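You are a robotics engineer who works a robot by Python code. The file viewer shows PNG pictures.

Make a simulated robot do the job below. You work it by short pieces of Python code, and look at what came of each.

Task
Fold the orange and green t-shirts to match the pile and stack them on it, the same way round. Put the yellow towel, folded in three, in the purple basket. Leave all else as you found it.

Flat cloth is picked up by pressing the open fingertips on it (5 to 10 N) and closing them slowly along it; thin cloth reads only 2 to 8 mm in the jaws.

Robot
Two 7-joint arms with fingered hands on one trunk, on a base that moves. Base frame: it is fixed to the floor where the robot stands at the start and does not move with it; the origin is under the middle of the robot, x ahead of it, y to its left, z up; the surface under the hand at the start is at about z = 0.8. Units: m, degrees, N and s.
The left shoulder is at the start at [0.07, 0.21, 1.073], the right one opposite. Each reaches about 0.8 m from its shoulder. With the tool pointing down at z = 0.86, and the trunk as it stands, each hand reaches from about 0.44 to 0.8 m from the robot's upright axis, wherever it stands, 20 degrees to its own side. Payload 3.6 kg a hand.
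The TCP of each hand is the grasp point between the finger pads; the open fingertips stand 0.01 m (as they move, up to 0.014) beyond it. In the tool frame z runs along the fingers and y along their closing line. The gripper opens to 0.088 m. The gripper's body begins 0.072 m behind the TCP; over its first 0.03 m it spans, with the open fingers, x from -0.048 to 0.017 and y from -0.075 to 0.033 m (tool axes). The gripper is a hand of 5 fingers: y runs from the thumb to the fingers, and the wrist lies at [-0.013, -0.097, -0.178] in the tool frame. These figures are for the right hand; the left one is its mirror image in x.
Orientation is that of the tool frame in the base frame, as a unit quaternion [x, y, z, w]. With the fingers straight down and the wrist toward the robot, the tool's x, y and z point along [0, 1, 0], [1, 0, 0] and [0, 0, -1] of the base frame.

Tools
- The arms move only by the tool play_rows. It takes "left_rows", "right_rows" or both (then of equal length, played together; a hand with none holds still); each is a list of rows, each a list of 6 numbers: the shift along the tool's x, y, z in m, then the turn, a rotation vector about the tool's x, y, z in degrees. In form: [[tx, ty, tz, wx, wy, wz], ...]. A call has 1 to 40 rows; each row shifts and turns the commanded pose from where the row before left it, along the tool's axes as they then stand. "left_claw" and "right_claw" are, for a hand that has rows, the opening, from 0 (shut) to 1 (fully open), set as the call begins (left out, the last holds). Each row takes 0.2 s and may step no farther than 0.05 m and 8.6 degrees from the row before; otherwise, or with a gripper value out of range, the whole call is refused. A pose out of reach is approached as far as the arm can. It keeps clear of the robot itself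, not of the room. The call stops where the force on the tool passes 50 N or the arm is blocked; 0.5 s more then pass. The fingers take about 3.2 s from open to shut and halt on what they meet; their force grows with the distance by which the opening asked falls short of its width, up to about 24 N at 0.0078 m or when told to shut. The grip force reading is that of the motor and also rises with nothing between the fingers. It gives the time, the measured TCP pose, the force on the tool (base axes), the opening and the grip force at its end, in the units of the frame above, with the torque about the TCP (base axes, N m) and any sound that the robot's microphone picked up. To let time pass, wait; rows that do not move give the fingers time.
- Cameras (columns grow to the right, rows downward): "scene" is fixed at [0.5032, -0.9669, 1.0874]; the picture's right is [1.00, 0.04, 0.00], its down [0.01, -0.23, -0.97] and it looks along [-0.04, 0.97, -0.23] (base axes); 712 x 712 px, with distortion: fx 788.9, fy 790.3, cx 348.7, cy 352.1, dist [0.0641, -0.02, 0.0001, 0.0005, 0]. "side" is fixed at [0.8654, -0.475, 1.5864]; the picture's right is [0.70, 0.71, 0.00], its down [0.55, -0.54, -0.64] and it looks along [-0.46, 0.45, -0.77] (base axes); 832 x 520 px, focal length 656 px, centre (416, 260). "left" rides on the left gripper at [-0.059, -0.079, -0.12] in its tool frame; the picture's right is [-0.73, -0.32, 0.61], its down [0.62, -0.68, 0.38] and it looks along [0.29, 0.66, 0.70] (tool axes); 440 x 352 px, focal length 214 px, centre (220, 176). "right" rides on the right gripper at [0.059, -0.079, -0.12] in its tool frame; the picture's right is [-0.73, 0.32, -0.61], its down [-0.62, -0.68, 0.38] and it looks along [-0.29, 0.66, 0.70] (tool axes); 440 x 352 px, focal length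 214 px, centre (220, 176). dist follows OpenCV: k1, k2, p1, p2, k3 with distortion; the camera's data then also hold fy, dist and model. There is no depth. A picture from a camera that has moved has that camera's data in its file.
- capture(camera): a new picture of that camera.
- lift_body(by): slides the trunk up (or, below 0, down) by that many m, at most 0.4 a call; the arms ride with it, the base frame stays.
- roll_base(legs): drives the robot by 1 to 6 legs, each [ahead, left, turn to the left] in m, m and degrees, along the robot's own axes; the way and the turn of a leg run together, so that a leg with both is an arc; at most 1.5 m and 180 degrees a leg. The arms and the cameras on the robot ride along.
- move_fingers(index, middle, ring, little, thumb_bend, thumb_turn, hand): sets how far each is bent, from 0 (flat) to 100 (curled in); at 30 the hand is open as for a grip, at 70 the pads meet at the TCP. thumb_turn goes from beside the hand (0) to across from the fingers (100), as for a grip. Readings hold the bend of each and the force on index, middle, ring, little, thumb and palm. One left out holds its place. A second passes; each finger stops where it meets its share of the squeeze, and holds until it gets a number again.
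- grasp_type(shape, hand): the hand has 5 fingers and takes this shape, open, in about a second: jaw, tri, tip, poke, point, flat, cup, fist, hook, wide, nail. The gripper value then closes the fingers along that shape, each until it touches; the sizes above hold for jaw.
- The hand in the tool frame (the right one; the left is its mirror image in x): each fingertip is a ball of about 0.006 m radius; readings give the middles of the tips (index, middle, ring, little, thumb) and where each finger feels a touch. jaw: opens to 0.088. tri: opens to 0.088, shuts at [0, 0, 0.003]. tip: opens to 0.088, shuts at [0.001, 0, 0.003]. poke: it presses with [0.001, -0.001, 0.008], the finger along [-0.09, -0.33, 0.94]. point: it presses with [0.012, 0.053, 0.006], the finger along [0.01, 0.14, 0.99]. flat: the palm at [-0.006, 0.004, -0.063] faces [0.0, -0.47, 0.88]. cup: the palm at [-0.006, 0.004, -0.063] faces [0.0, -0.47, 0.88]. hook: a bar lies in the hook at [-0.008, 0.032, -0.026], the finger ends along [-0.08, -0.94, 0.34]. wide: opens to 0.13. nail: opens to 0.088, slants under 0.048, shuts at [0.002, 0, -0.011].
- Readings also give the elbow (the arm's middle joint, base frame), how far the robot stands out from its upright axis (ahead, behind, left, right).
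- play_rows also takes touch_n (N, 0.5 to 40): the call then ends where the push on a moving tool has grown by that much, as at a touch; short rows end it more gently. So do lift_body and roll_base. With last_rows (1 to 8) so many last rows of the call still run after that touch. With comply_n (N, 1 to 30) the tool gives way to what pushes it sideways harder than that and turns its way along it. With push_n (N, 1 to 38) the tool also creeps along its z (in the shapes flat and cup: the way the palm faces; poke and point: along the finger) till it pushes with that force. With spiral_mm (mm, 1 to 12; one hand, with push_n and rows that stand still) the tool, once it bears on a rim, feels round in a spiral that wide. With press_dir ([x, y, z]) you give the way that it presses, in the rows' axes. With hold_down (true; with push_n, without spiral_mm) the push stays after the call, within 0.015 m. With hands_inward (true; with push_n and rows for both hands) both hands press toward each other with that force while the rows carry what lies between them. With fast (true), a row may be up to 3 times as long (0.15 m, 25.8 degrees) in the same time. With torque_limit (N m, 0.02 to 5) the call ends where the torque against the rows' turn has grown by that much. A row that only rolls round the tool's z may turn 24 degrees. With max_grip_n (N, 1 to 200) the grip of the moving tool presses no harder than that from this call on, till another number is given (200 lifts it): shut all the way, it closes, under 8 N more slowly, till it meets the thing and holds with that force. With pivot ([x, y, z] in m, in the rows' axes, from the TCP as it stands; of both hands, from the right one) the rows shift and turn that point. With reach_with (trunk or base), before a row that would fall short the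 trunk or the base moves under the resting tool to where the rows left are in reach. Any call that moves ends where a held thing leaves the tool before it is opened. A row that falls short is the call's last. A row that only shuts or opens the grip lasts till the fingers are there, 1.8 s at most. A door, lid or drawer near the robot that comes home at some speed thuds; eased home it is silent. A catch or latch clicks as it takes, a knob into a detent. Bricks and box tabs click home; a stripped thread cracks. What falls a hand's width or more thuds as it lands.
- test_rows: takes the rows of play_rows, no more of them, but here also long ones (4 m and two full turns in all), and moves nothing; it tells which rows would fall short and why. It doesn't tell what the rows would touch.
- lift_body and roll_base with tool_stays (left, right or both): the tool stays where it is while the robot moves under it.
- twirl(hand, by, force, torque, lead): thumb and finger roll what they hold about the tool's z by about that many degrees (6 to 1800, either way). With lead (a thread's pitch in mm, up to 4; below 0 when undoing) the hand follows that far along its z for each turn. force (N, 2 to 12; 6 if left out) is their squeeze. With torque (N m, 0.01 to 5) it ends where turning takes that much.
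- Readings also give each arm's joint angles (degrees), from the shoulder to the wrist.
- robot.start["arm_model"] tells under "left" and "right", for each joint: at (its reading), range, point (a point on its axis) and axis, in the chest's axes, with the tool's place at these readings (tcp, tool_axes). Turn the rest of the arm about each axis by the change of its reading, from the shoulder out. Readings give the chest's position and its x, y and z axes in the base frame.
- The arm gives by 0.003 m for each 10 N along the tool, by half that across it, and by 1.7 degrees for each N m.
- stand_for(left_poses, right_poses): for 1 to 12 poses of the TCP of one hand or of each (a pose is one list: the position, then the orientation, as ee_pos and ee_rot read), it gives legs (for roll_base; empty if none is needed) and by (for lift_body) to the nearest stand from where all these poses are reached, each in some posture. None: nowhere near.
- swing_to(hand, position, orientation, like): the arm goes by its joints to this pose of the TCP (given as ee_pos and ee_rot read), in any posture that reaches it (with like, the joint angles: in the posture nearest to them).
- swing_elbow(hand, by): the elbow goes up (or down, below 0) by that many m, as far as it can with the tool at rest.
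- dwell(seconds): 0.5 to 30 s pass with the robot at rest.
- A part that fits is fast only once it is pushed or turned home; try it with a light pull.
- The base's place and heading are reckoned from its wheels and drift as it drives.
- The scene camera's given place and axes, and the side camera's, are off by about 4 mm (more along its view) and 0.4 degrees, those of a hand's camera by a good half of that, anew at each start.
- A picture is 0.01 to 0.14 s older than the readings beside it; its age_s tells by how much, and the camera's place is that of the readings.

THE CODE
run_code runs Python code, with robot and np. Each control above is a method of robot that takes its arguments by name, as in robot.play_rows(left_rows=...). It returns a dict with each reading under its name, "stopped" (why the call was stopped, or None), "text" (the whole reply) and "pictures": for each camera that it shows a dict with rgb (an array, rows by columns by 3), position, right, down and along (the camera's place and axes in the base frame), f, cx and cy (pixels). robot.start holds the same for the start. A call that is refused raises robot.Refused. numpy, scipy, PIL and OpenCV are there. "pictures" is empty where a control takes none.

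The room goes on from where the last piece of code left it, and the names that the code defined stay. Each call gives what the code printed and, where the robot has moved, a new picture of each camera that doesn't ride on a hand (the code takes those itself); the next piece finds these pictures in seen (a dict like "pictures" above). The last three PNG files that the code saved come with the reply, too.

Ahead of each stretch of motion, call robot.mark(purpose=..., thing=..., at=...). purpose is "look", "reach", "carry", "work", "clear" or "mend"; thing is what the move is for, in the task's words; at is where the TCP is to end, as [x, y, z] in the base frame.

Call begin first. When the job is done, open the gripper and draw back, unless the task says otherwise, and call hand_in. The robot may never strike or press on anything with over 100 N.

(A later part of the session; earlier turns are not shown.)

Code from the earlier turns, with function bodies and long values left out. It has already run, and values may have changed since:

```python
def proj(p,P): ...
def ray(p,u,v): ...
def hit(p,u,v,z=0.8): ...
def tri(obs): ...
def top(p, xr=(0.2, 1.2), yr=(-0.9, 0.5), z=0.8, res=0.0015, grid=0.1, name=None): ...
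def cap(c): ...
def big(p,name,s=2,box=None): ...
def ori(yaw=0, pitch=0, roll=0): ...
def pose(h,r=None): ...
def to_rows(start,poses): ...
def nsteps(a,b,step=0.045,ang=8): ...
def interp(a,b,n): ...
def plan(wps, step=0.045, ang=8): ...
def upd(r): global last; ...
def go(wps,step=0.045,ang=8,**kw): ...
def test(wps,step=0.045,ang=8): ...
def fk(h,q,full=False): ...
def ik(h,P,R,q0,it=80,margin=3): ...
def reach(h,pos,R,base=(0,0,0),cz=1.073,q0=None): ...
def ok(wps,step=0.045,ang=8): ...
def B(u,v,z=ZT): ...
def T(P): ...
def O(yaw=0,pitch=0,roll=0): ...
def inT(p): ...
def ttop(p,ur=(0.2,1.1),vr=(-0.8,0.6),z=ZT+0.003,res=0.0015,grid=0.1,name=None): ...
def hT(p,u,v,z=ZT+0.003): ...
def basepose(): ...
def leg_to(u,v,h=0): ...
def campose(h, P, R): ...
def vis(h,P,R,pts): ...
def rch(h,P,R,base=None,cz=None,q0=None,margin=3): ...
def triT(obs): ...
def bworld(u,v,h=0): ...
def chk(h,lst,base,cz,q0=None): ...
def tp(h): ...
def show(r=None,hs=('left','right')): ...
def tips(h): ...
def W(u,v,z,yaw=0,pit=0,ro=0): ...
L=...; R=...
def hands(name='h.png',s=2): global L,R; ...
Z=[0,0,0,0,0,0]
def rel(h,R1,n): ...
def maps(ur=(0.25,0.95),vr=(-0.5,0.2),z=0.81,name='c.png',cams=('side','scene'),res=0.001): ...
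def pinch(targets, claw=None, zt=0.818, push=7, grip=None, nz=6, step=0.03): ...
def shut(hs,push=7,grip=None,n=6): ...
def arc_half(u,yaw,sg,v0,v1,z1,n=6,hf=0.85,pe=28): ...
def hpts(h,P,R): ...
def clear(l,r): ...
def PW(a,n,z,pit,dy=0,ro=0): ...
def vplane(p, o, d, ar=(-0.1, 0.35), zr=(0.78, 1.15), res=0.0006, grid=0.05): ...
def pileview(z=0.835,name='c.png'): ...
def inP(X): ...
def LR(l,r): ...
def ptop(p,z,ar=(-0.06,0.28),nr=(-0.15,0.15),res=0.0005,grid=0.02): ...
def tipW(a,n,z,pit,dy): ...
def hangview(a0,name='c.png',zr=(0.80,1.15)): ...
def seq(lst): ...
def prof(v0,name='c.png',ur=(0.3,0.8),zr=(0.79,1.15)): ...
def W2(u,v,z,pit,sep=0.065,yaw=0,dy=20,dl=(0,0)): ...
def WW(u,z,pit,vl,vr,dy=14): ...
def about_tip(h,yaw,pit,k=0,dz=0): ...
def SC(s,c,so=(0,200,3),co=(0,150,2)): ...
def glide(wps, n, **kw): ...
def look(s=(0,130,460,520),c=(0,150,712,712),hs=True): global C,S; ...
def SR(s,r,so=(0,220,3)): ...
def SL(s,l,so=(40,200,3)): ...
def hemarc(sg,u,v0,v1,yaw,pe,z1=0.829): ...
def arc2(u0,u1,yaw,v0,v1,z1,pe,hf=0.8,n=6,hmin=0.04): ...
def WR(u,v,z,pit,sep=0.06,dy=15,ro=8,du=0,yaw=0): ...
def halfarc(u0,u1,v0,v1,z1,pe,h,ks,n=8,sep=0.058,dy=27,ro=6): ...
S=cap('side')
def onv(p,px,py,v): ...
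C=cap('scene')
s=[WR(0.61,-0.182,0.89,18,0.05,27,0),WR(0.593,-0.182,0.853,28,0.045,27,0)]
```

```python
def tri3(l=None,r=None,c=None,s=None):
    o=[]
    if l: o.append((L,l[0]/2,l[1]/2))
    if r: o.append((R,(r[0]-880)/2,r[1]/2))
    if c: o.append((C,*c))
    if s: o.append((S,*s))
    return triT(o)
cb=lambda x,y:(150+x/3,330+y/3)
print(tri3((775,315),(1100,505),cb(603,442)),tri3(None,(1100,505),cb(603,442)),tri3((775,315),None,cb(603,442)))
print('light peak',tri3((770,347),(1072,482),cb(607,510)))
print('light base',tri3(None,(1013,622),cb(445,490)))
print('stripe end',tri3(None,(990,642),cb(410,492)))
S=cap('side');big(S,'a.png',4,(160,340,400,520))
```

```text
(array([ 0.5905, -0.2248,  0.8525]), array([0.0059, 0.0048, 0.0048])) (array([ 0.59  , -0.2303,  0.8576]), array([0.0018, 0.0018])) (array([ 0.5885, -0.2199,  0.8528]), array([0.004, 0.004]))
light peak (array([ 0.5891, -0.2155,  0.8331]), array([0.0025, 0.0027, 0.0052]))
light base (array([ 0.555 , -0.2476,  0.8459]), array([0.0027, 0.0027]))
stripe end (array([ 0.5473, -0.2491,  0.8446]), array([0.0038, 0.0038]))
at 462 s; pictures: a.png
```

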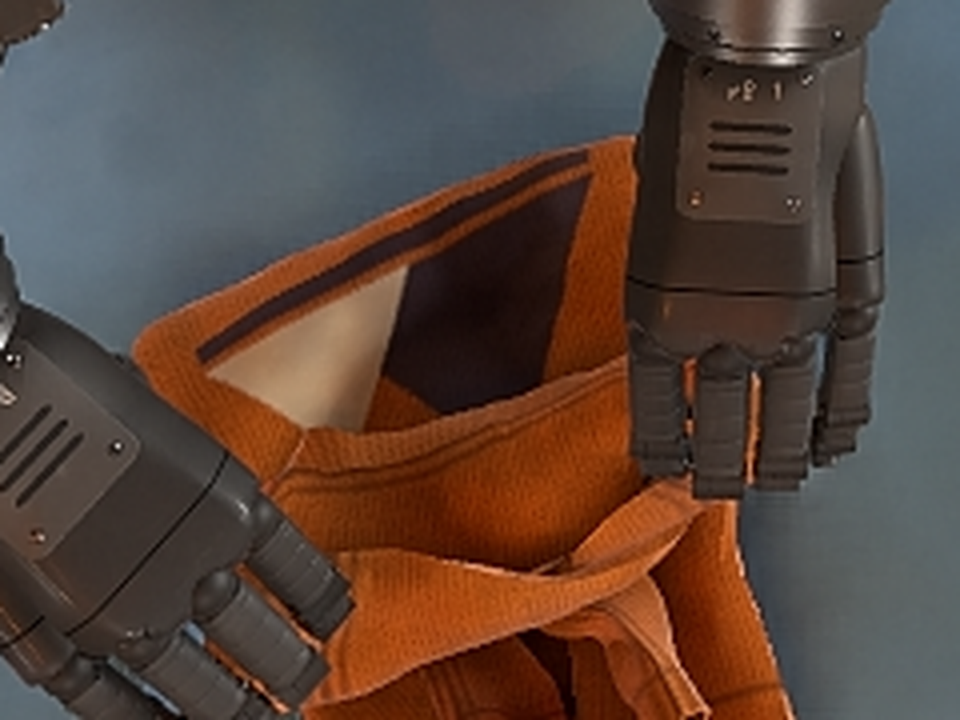

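```python
robot.mark(purpose='work',thing='orange t-shirt, turn the collar flat',at=list(B(0.72,-0.13,0.855)))
s1=[WR(0.60,-0.18,0.90,12,0.052,27,0),WR(0.575,-0.178,0.875,22,0.043,27,0,0.005),WR(0.574,-0.178,0.848,22,0.042,27,0,0.006)]
s2=[WR(0.60,-0.178,0.846,22,0.042,27,0,0.006),WR(0.628,-0.178,0.853,22,0.043,27,0,0.004),WR(0.657,-0.18,0.868,18,0.045,27,0),WR(0.69,-0.181,0.86,12,0.048,27,0),WR(0.72,-0.182,0.851,8,0.05,27,0),WR(0.72,-0.182,0.885,4,0.052,25,3)]
print([clear(x['left'],x['right']) for x in s1+s2])
if ok(seq(s1+s2),0.02):
    go(seq(s1),0.02,left_claw=0.08,right_claw=0.08)
    go(seq(s2),0.016)
    hands();C=cap('scene');big(C,'b.png',3,(150,330,600,610))
```

```text
[0.048, 0.043, 0.041, 0.041, 0.043, 0.043, 0.04, 0.037, 0.038]
t 463.9 stopped None base [ 0.1   -0.194 -0.05 ] cz 1.2442
  left [ 0.5794 -0.1359  0.8482] F [ 0.2 -2.2 -1. ] open 0.0055 g 0.0 ff [0.0, 0.1, 0.0, 0.0, 0.0, 0.0] q [36, 42, -78, 111, -10, -44, 70]
  right [ 0.5667 -0.2204  0.8481] F [ 0.8 -2.3  0.4] open 0.0077 g 0.0 ff [0.0, 0.0, 0.1, 0.1, 0.0, 0.1] q [38, 39, -82, 112, -13, -49, 73]
t 467.4 stopped None base [ 0.1   -0.194 -0.05 ] cz 1.2443
  left [ 0.7203 -0.1296  0.8855] F [ 0.1 -1.  -0.4] open 0.0055 g 0.1 ff [0.0, 0.0, 0.0, 0.1, 0.0, 0.0] q [68, 28, -90, 79, 48, -39, 42]
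  right [ 0.7206 -0.2341  0.8856] F [ 0.9 -1.   0.4] open 0.0077 g 0.1 ff [0.1, 0.0, 0.0, 0.0, 0.1, 0.1] q [70, 26, -93, 78, 47, -39, 46]
at 467 s; pictures: scene, side, h.png, b.png
```

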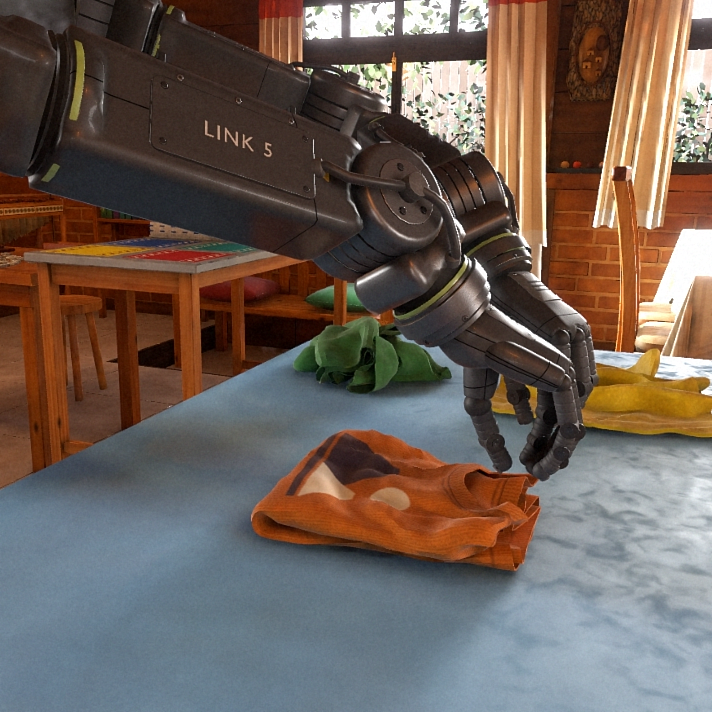

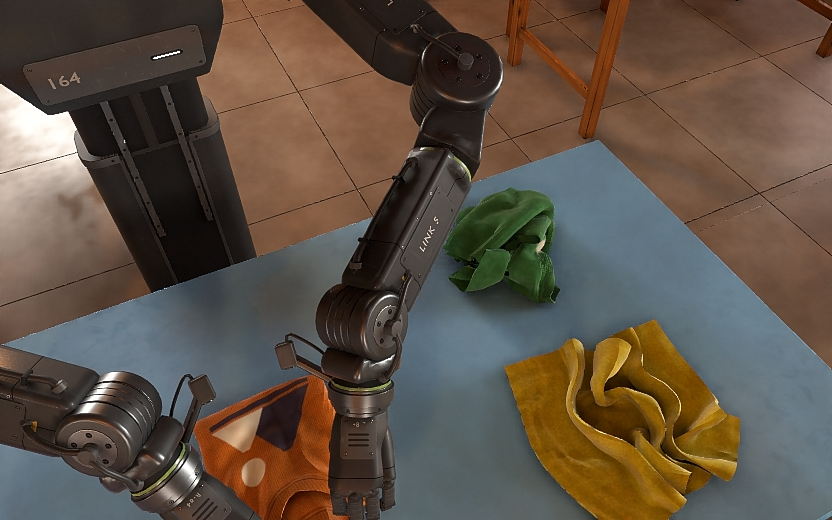

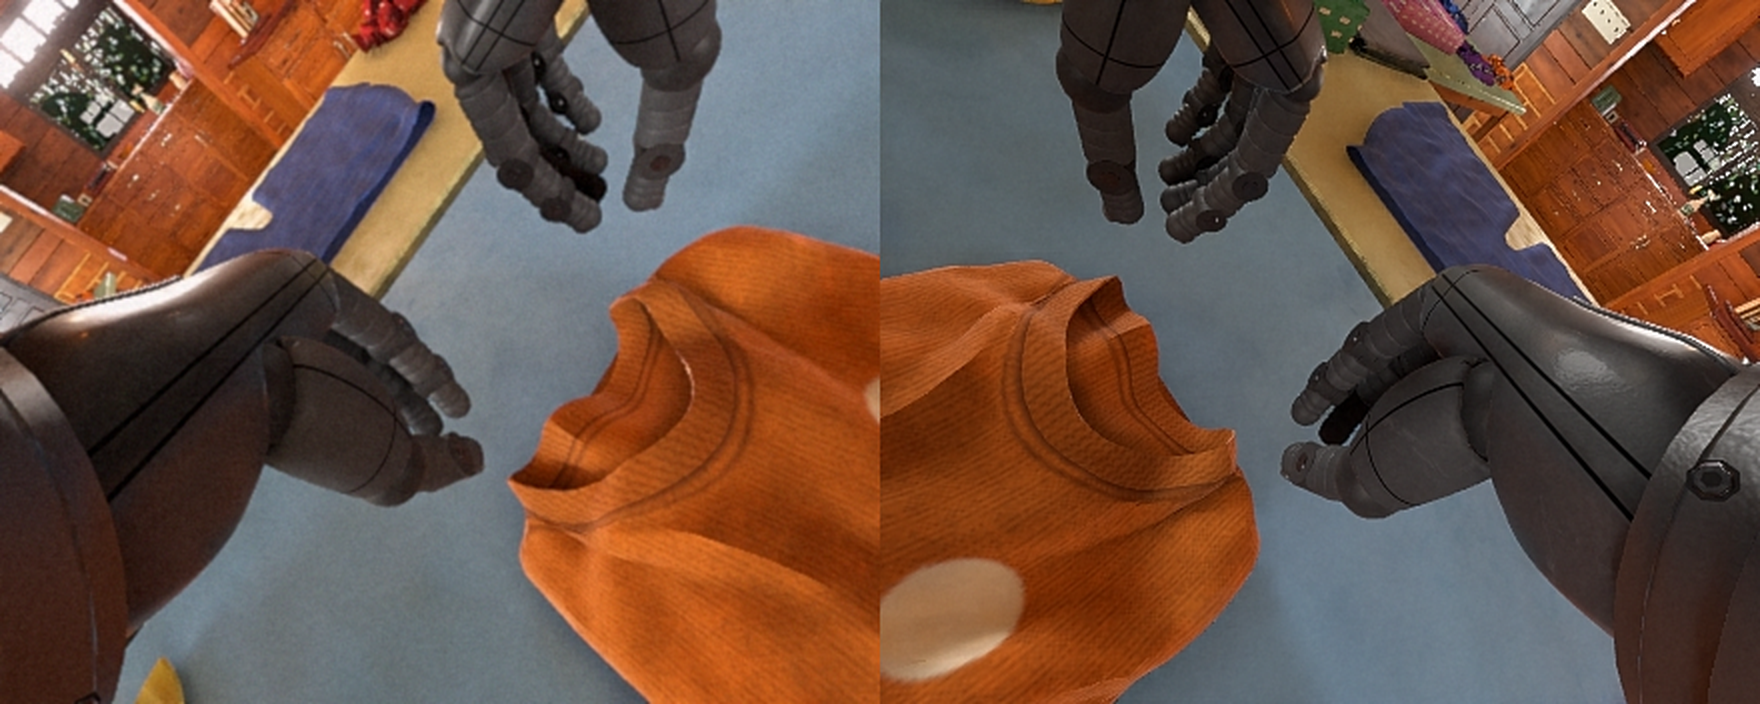

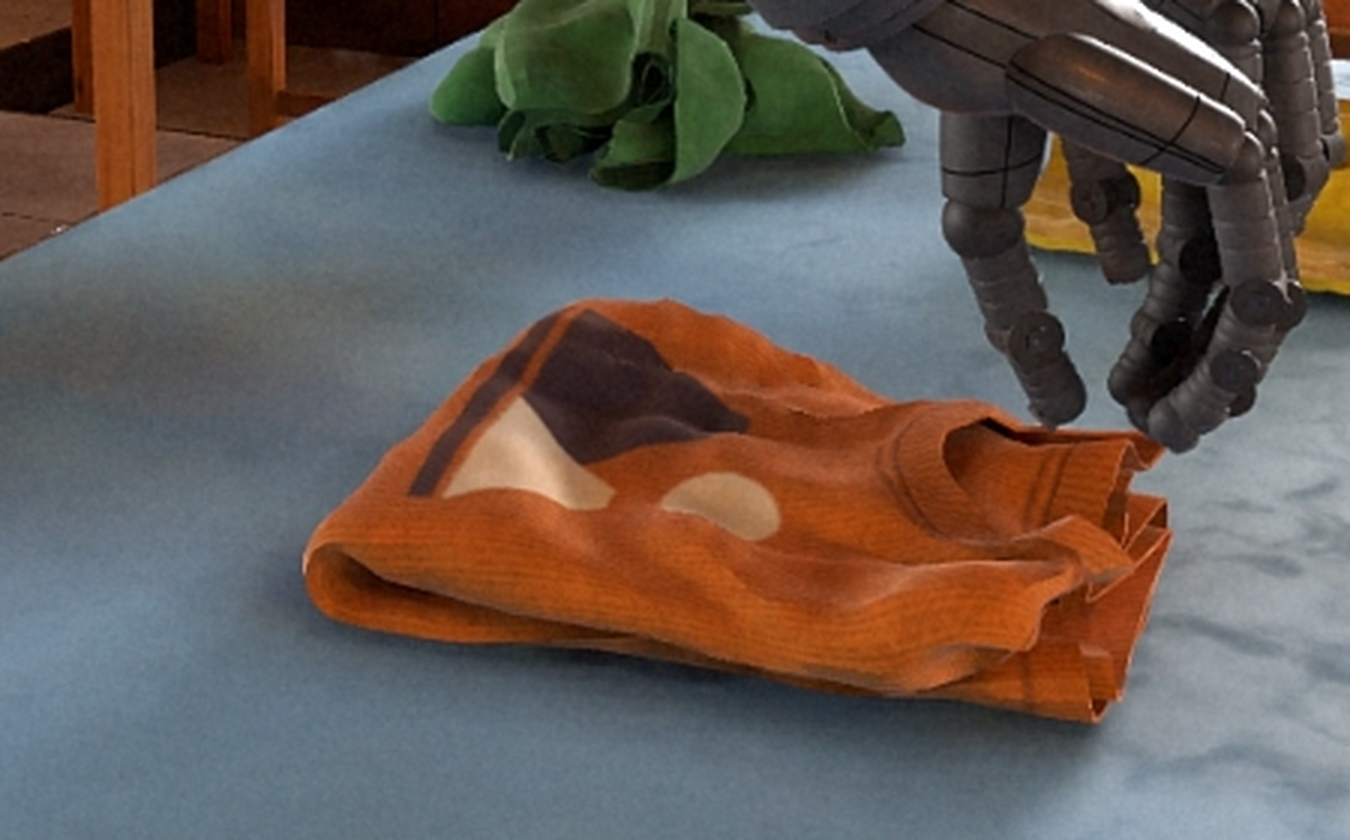

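```python
print(tri3((510,482),(1115,278),cb(1165,452)),tri3((612,310),(1233,430),cb(1130,575)))
print('shoulders',tri3((522,560),(1040,262)),tri3((665,262),(1260,545)))
for p in (10,2,-15,-25): 
    x=WR(0.678,-0.183,0.82,p,0.052,21,9);print(p,clear(x['left'],x['right']))
robot.mark(purpose='reach',thing='folded orange t-shirt, collar end',at=list(B(0.677,-0.131,0.818)))
s=[WR(0.69,-0.183,0.878,2,0.052,22,8),WR(0.677,-0.183,0.862,2,0.052,21,9)]
if ok(seq(s),0.01):
    go(seq(s),0.01,left_claw=0.5,right_claw=0.5)
    print(tips('left'),tips('right'));hands()
```

```text
(array([ 0.7187, -0.1278,  0.836 ]), array([0.0047, 0.0032, 0.005 ])) (array([ 0.7226, -0.2154,  0.8392]), array([0.0038, 0.003 , 0.0052]))
shoulders (array([ 0.7104, -0.0976,  0.8089]), array([0.0014, 0.0014])) (array([ 0.741 , -0.2728,  0.7874]), array([0.0055, 0.0055]))
10 0.058
2 0.046
-15 0.017
-25 -0.001
t 469.3 stopped None base [ 0.1   -0.194 -0.05 ] cz 1.2439
  left [ 0.6766 -0.1312  0.8622] F [ 0.2 -0.3  0. ] open 0.0405 g 0.1 ff [0.1, 0.0, 0.0, 0.0, 0.0, 0.0] q [63, 32, -90, 86, 44, -40, 52]
  right [ 0.677  -0.235   0.8623] F [ 0.4 -0.7 -0.3] open 0.0438 g 0.1 ff [0.0, 0.0, 0.0, 0.0, 0.0, 0.0] q [65, 31, -92, 86, 43, -40, 56]
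[[ 0.7006 -0.146   0.8614]
 [ 0.7067 -0.1336  0.8578]
 [ 0.7107 -0.12    0.8586]
 [ 0.7176 -0.1073  0.868 ]
 [ 0.6502 -0.1212  0.8586]] [[ 0.7016 -0.2202  0.861 ]
 [ 0.7064 -0.2321  0.8585]
 [ 0.7129 -0.2465  0.8604]
 [ 0.7189 -0.2591  0.8687]
 [ 0.6494 -0.2454  0.859 ]]
at 469 s; pictures: scene, side, h.png
```

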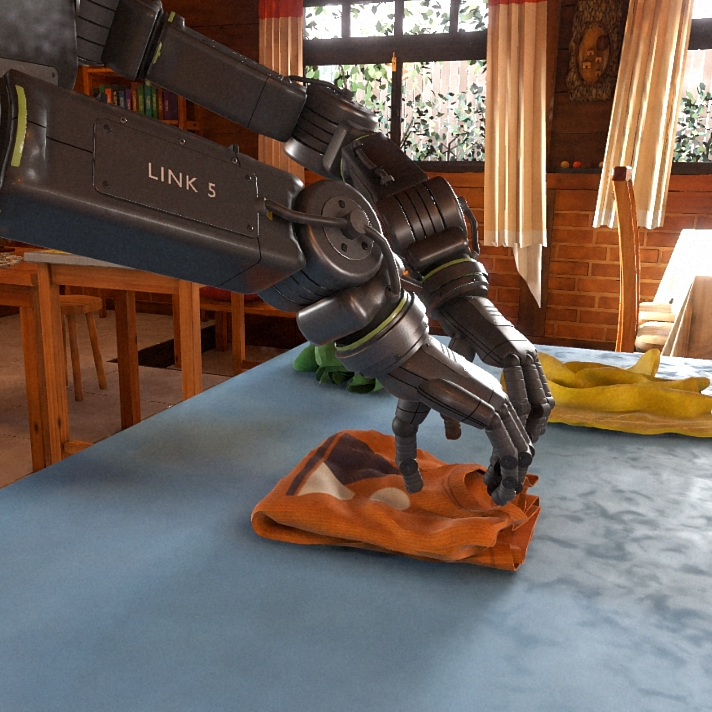

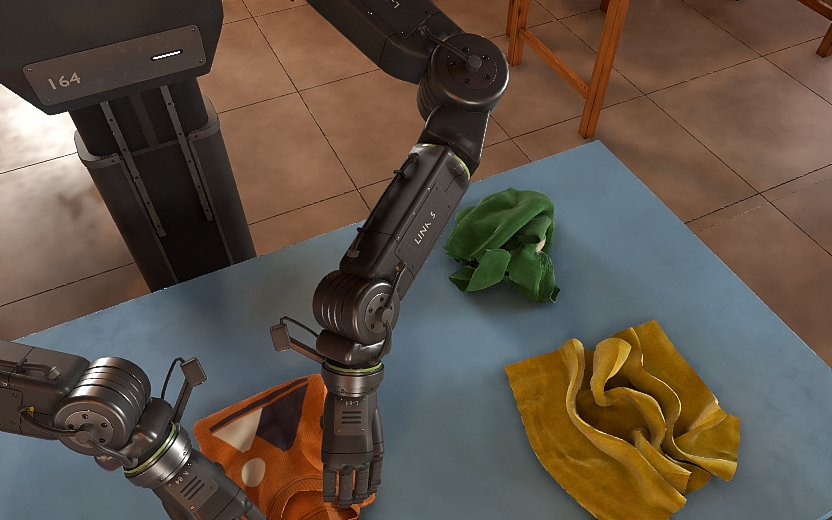

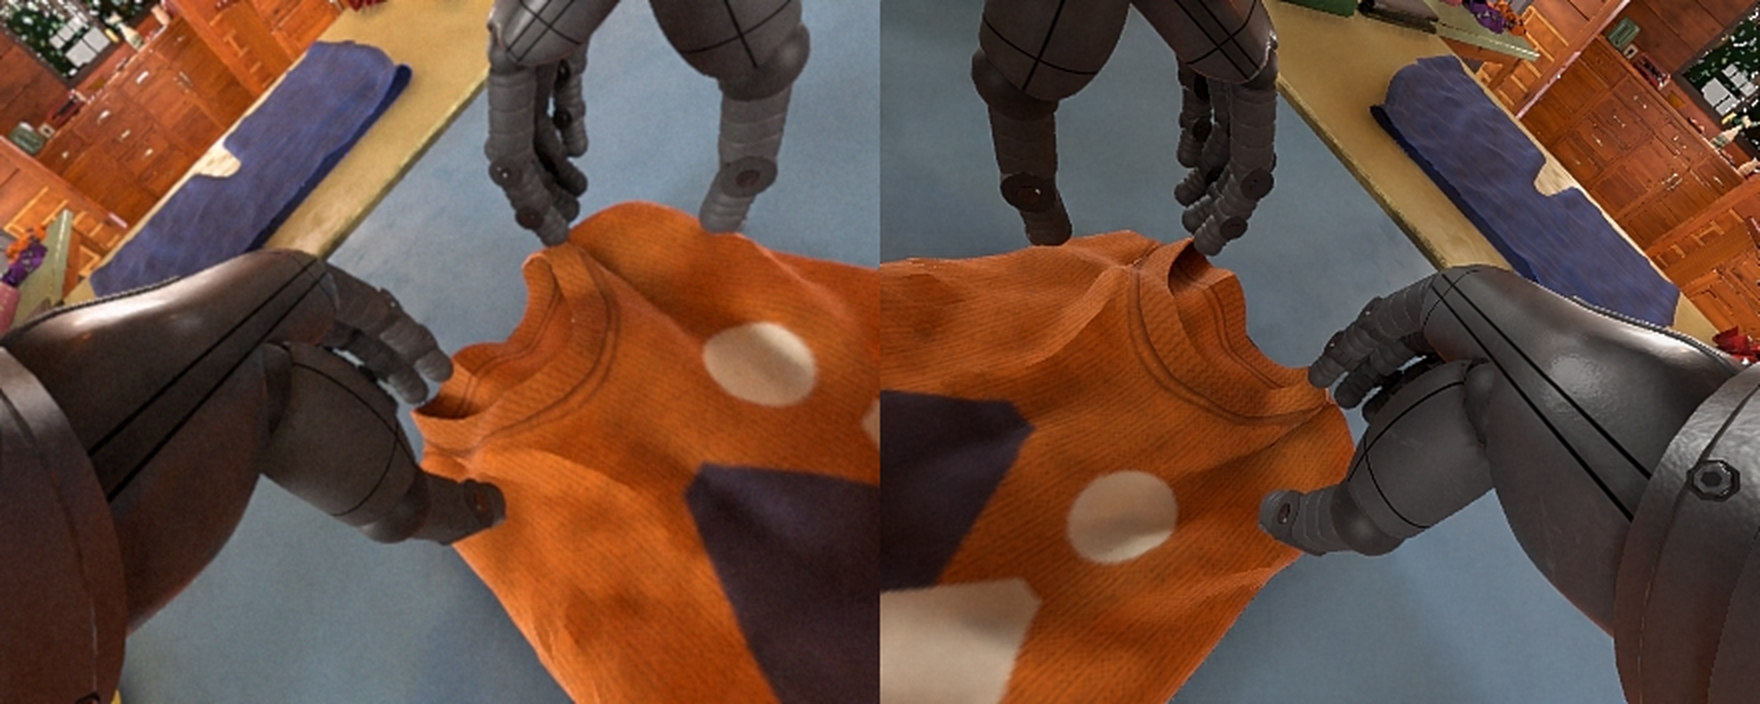

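```python
s=[WR(0.673,-0.181,0.84,2,0.052,21,9),WR(0.673,-0.181,0.82,2,0.052,21,9)]
go(seq(s),0.02)
upd(robot.play_rows(left_rows=[Z]*6,right_rows=[Z]*6,push_n=8));show()
C=cap('scene');big(C,'a.png',3,(150,330,600,610))
shut(['left','right'],push=8,grip=14)
C0p=cap('scene');print('fold edge after pinch');big(C0p,'b.png',3,(150,330,600,610))
robot.mark(purpose='carry',thing='folded orange t-shirt',at=list(B(0.665,-0.13,0.87)))
s=[WR(0.668,-0.181,0.87,2,0.051,21,9)]
go(seq(s),0.015)
C=cap('scene');big(C,'c.png',3,(150,330,600,610))
```

```text
t 470.9 stopped None base [ 0.1   -0.194 -0.05 ] cz 1.2439
  left [ 0.673  -0.1289  0.8203] F [ 0.3 -0.3  1.9] open 0.0422 g 0.0 ff [0.1, 0.0, 0.0, 0.1, 0.0, 0.0] q [59, 30, -90, 80, 40, -36, 52]
  right [ 0.6728 -0.2329  0.8202] F [ 1.3 -0.3  2.2] open 0.044 g 0.0 ff [0.0, 0.0, 0.1, 0.0, 0.0, 0.0] q [60, 28, -92, 80, 39, -36, 56]
t 472.9 stopped None base [ 0.1   -0.194 -0.05 ] cz 1.244
  left [ 0.6732 -0.1298  0.8165] F [0.4 0.1 6.7] open 0.044 g 0.1 ff [0.0, 0.0, 0.0, 0.1, 0.0, 0.1] q [58, 30, -90, 79, 41, -35, 52]
  right [ 0.6728 -0.2325  0.8179] F [ 1.  -1.   6.3] open 0.0438 g 0.0 ff [0.0, 0.0, 0.0, 0.1, 0.0, 0.0] q [60, 28, -92, 79, 38, -36, 56]
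t 477.8 stopped None base [ 0.1   -0.194 -0.05 ] cz 1.244
  left [ 0.6725 -0.1298  0.8154] F [-0.3  0.3  8.3] open 0.0 g 13.8 ff [0.0, 0.0, 0.1, 0.0, 0.0, 0.1] q [58, 30, -90, 79, 41, -35, 52]
  right [ 0.6726 -0.2314  0.8182] F [-0.2  0.3  8.3] open 0.0 g 13.9 ff [0.2, 0.0, 0.0, 0.0, 0.0, 0.0] q [60, 27, -92, 79, 39, -36, 55]
fold edge after pinch
t 479.6 stopped None base [ 0.1   -0.194 -0.05 ] cz 1.2438
  left [ 0.668  -0.1303  0.8657] F [ 0.  -1.4 -0.6] open 0.0 g 14.3 ff [0.0, 0.0, 0.0, 0.0, 0.1, 0.1] q [62, 34, -87, 89, 41, -42, 53]
  right [ 0.6687 -0.2331  0.8658] F [ 0.5  0.4 -0.6] open 0.0 g 14.0 ff [0.0, 0.1, 0.0, 0.0, 0.0, 0.1] q [63, 32, -90, 88, 41, -42, 56]
at 480 s; pictures: scene, side, a.png, b.png, c.png
```

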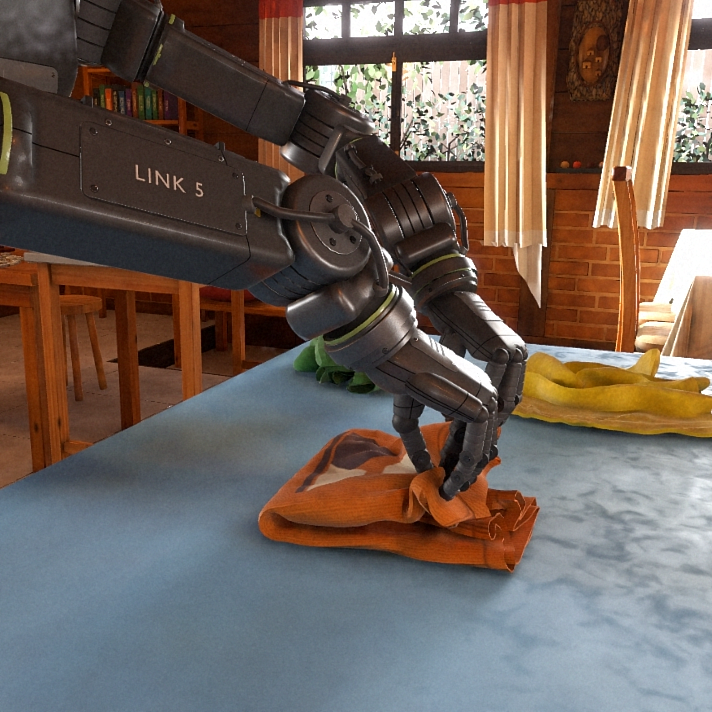

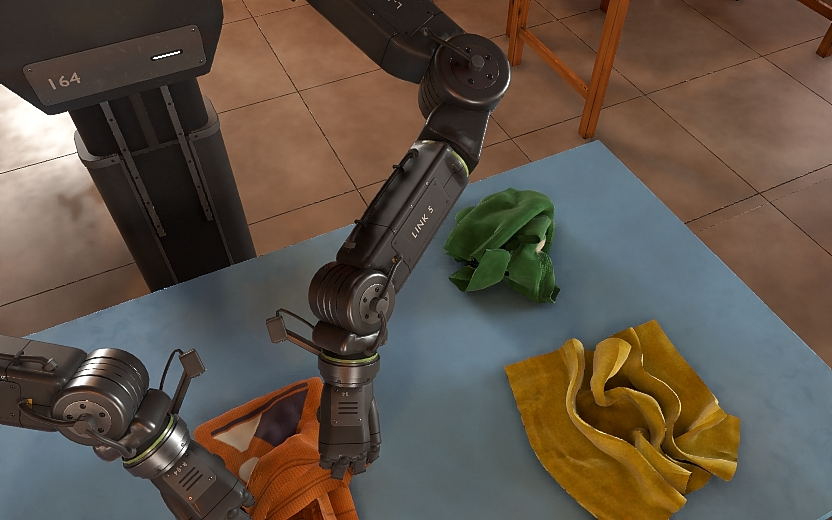

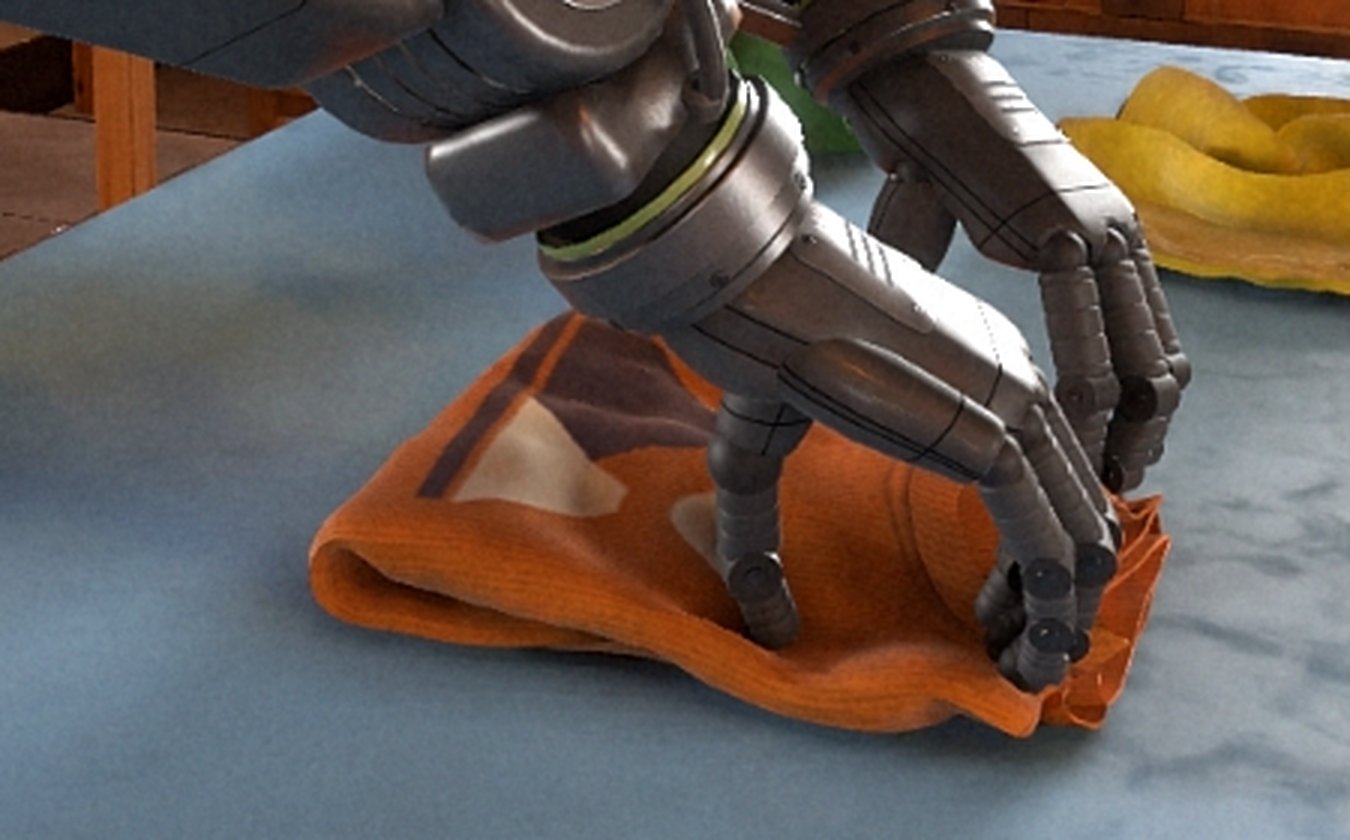

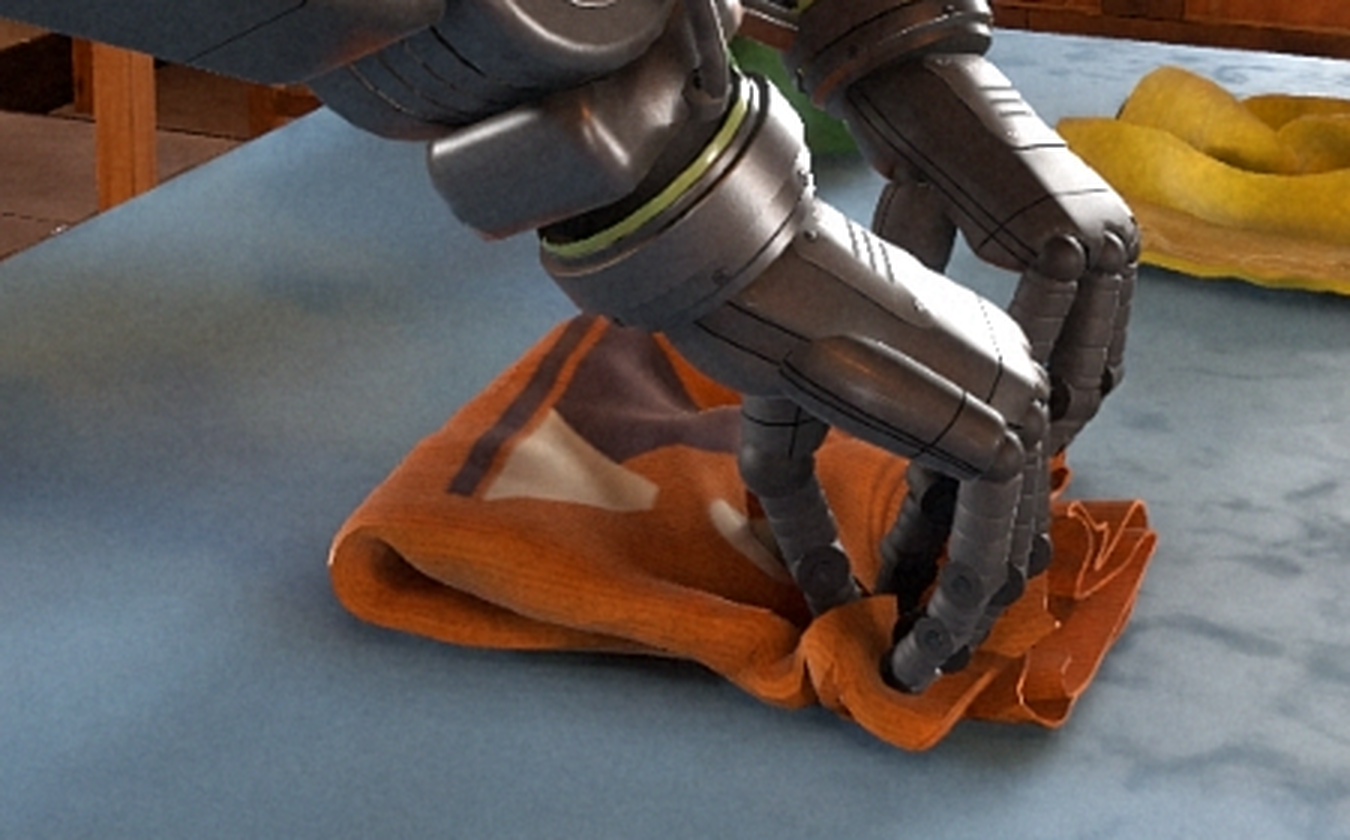

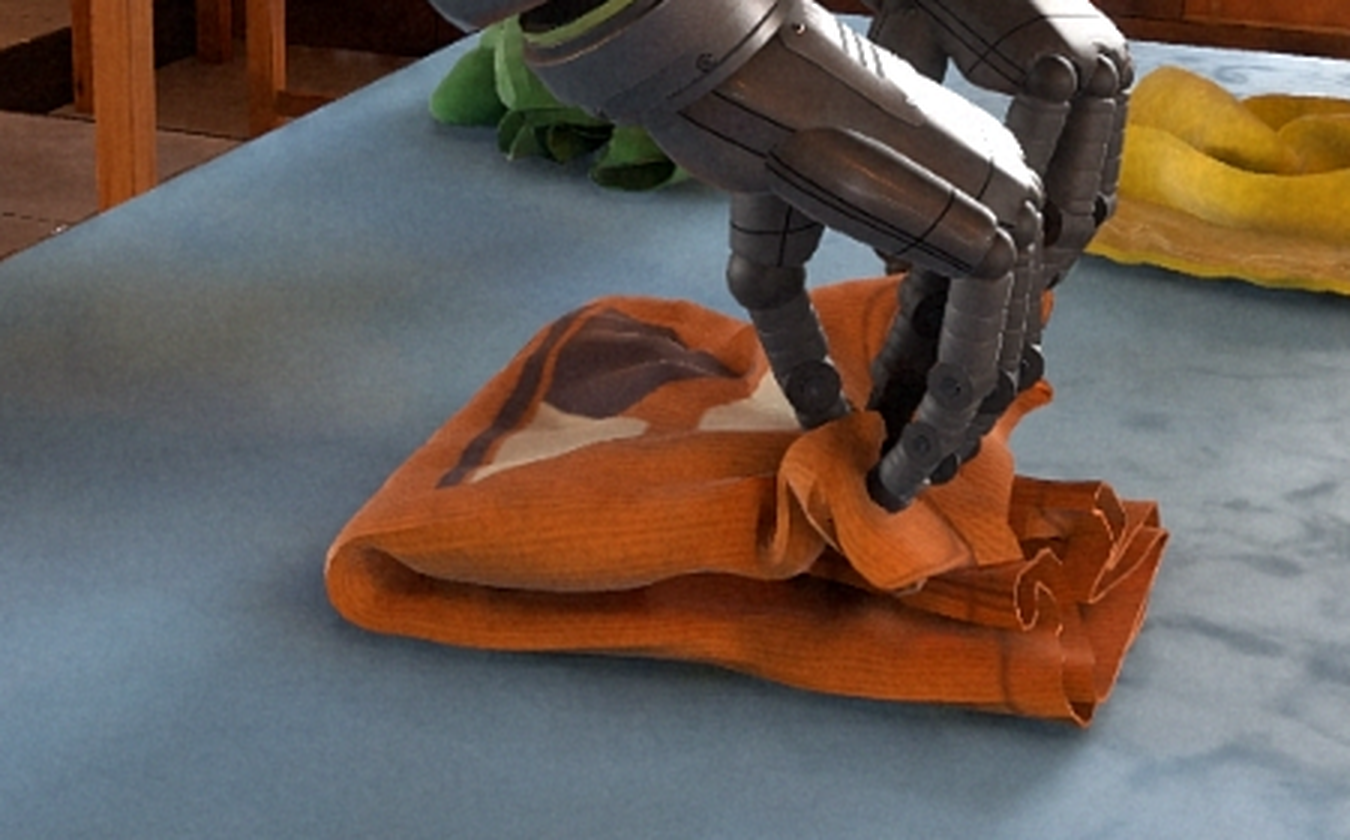

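```python
robot.mark(purpose='mend',thing='folded orange t-shirt, set the collar back',at=list(B(0.671,-0.129,0.823)))
go(seq([WR(0.671,-0.181,0.823,2,0.052,21,9)]),0.015)
glide(WR(0.672,-0.181,0.825,2,0.053,21,9),8,left_claw=0.55,right_claw=0.55)
robot.mark(purpose='reach',thing='folded orange t-shirt, its two sides',at=list(B(0.66,-0.08,0.88)))
s=[WR(0.672,-0.181,0.875,4,0.058,26,6),WR(0.665,-0.181,0.895,16,0.095,55,2),WR(0.66,-0.181,0.89,28,0.105,82,0)]
print([clear(x['left'],x['right']) for x in s])
if ok(seq(s),0.03):
    go(seq(s),0.03,left_claw=0.7,right_claw=0.7)
    hands();C=cap('scene');big(C,'b.png',3,(150,330,600,610));S=cap('side')
    print(tips('left'),tips('right'))
```

```text
t 480.7 stopped None base [ 0.1   -0.194 -0.05 ] cz 1.2435
  left [ 0.6712 -0.1292  0.823 ] F [ 0.1 -1.8  1.1] open 0.0 g 14.0 ff [0.0, 0.0, 0.0, 0.0, 0.0, 0.0] q [59, 31, -89, 82, 40, -36, 52]
  right [ 0.67   -0.2329  0.8233] F [0.9 0.3 2.3] open 0.0 g 13.5 ff [0.0, 0.0, 0.1, 0.0, 0.0, 0.0] q [60, 29, -92, 81, 39, -36, 56]
t 484.1 stopped None base [ 0.1   -0.194 -0.05 ] cz 1.2434
  left [ 0.6725 -0.1283  0.8245] F [-0.9 -1.3  0.6] open 0.0231 g 0.4 ff [0.0, 0.0, 0.0, 0.0, 0.0, 0.0] q [59, 31, -89, 82, 41, -36, 51]
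  right [ 0.6731 -0.2336  0.8238] F [ 0.7 -0.2  0. ] open 0.0209 g 1.0 ff [0.0, 0.0, 0.0, 0.0, 0.0, 0.0] q [60, 29, -92, 81, 38, -37, 56]
[0.066, 0.144, 0.184]
t 487.2 stopped None base [ 0.1   -0.194 -0.05 ] cz 1.2433
  left [ 0.6592 -0.0758  0.8905] F [ 0.8 -2.3 -0.3] open 0.0627 g 0.1 ff [0.1, 0.1, 0.1, 0.0, 0.0, 0.1] q [52, 38, -68, 65, 134, -54, -91]
  right [ 0.6594 -0.2859  0.8905] F [ 1.6 -0.7 -0.9] open 0.0616 g 0.0 ff [0.0, 0.1, 0.1, 0.0, 0.1, 0.0] q [53, 37, -70, 66, 134, -51, -90]
[[ 0.6589 -0.1093  0.905 ]
 [ 0.6725 -0.1096  0.904 ]
 [ 0.6861 -0.1049  0.9083]
 [ 0.6982 -0.0989  0.9182]
 [ 0.6543 -0.0447  0.8704]] [[ 0.6602 -0.2505  0.9041]
 [ 0.6732 -0.2532  0.9049]
 [ 0.6874 -0.2573  0.9079]
 [ 0.6993 -0.2619  0.9185]
 [ 0.6547 -0.3189  0.871 ]]
at 487 s; pictures: scene, side, h.png, b.png
```

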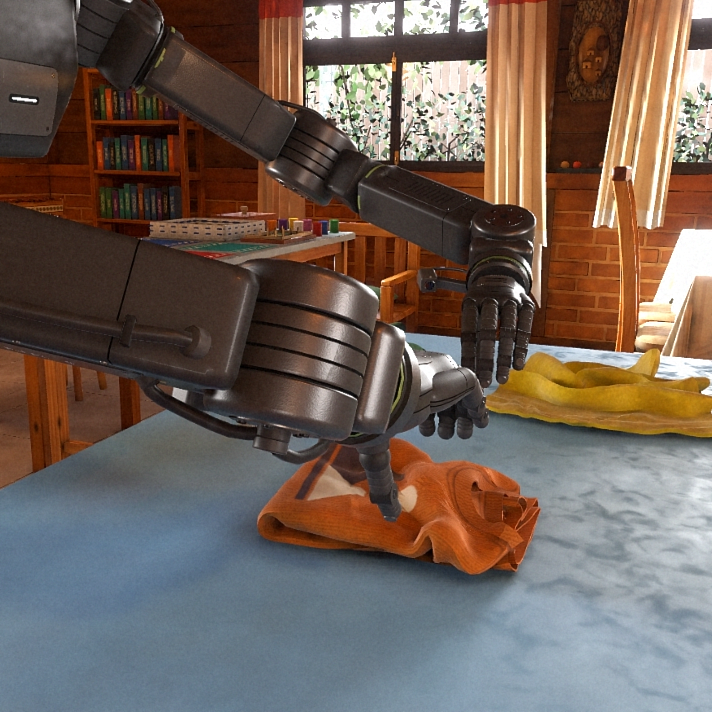

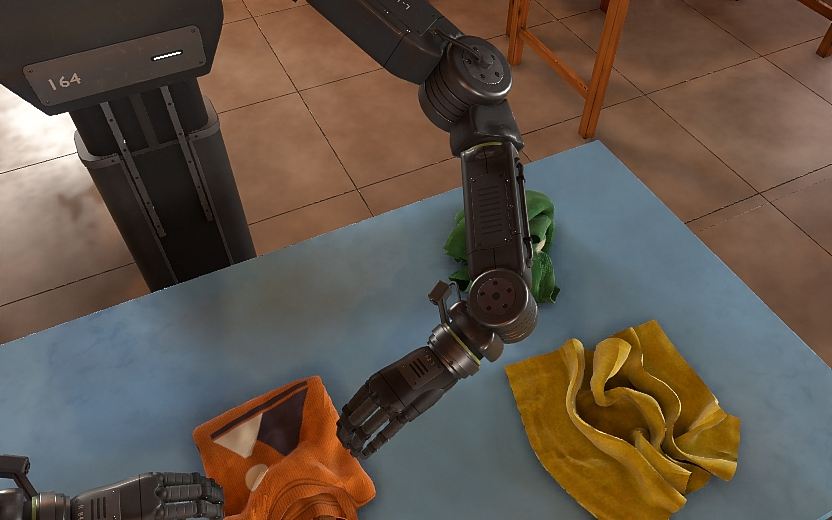

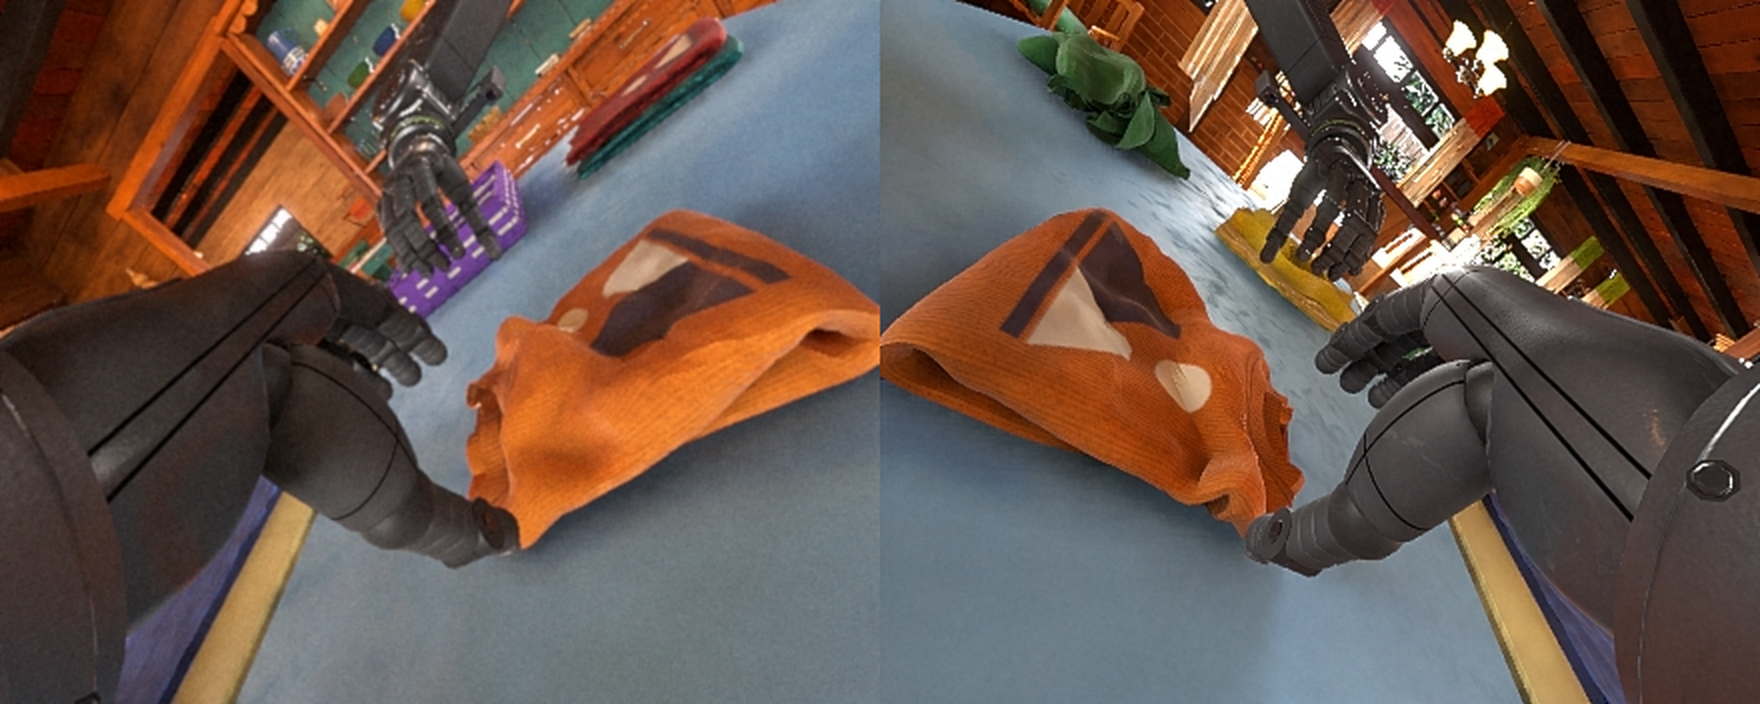

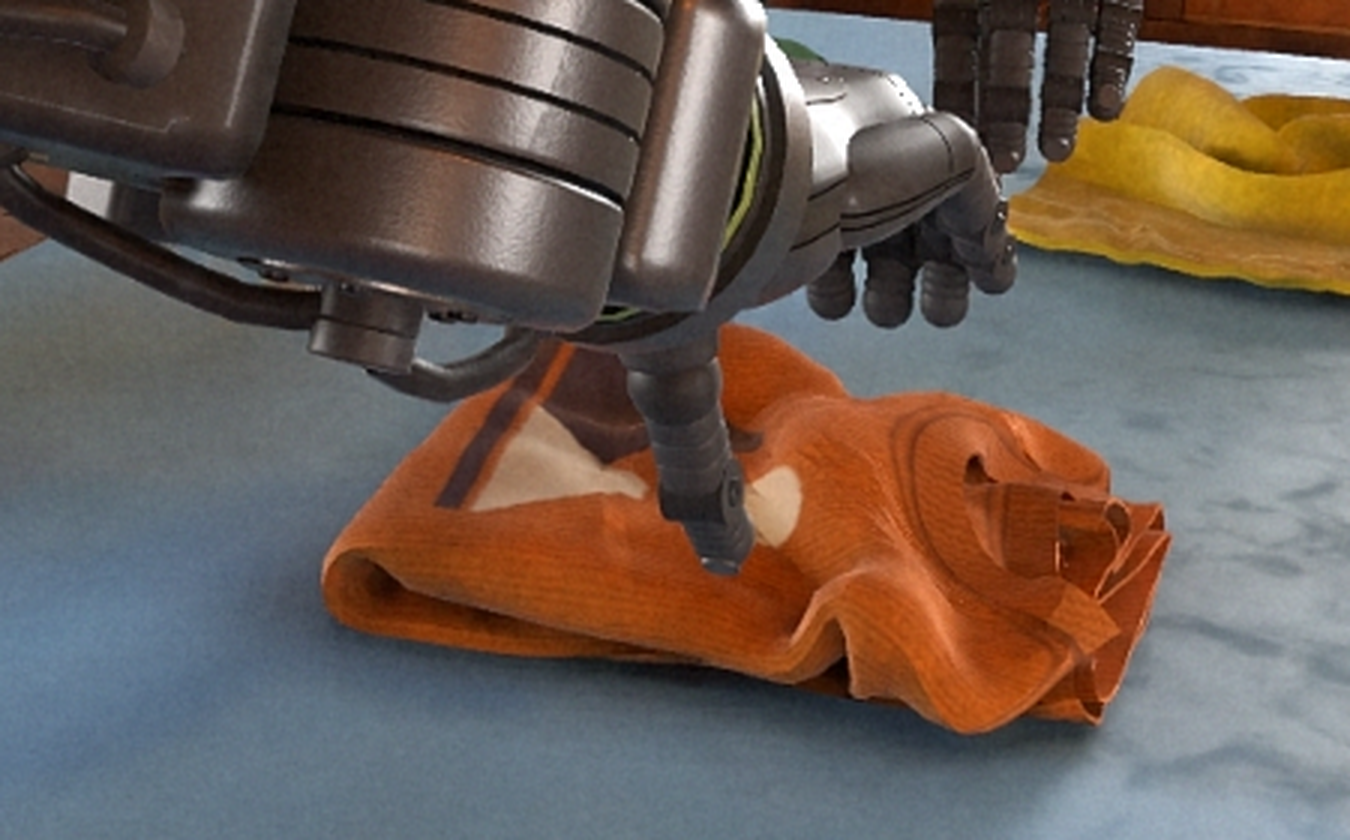

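```python
for px in [(560,515),(620,480),(660,462),(700,437),(740,425),(800,400),(860,378)]: print('L',px,hT(L,px[0]/2,px[1]/2,0.806))
for px in [(1230,525),(1180,500),(1140,478),(1100,462),(1050,448),(980,422),(920,398)]: print('R',px,hT(R,(px[0]-880)/2,px[1]/2,0.806))
for px in [(400,636),(600,660),(700,666),(780,682),(960,730),(1095,722)]: print('C',px,hT(C,*cb(*px),0.805))
maps((0.45,0.78),(-0.35,0.0),0.82,res=0.0005,cams=('side',))
print([ (j['range']) for j in robot.start['arm_model']['left']['joints']] if 'joints' in robot.start['arm_model']['left'] else robot.start['arm_model']['left'].keys())
```

```text
L (560, 515) [ 0.6712 -0.1006  0.806 ]
L (620, 480) [ 0.6382 -0.1037  0.806 ]
L (660, 462) [ 0.619  -0.1029  0.806 ]
L (700, 437) [ 0.6001 -0.1056  0.806 ]
L (740, 425) [ 0.5852 -0.1021  0.806 ]
L (800, 400) [ 0.5638 -0.1004  0.806 ]
L (860, 378) [ 0.5457 -0.0977  0.806 ]
R (1230, 525) [ 0.6876 -0.2595  0.806 ]
R (1180, 500) [ 0.6583 -0.259   0.806 ]
R (1140, 478) [ 0.6369 -0.2577  0.806 ]
R (1100, 462) [ 0.6181 -0.2593  0.806 ]
R (1050, 448) [ 0.5982 -0.2639  0.806 ]
R (980, 422) [ 0.573  -0.2668  0.806 ]
R (920, 398) [ 0.5538 -0.2683  0.806 ]
C (400, 636) [ 0.5403 -0.2507  0.805 ]
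C (600, 660) [ 0.5927 -0.2444  0.805 ]
C (700, 666) [ 0.6171 -0.2384  0.805 ]
C (780, 682) [ 0.638 -0.239  0.805]
C (960, 730) [ 0.6843 -0.2458  0.805 ]
C (1095, 722) [ 0.7132 -0.2303  0.805 ]
dict_keys(['at', 'range', 'point', 'axis', 'slides', 'tcp', 'tool_axes'])
at 487 s; pictures: c.png
```

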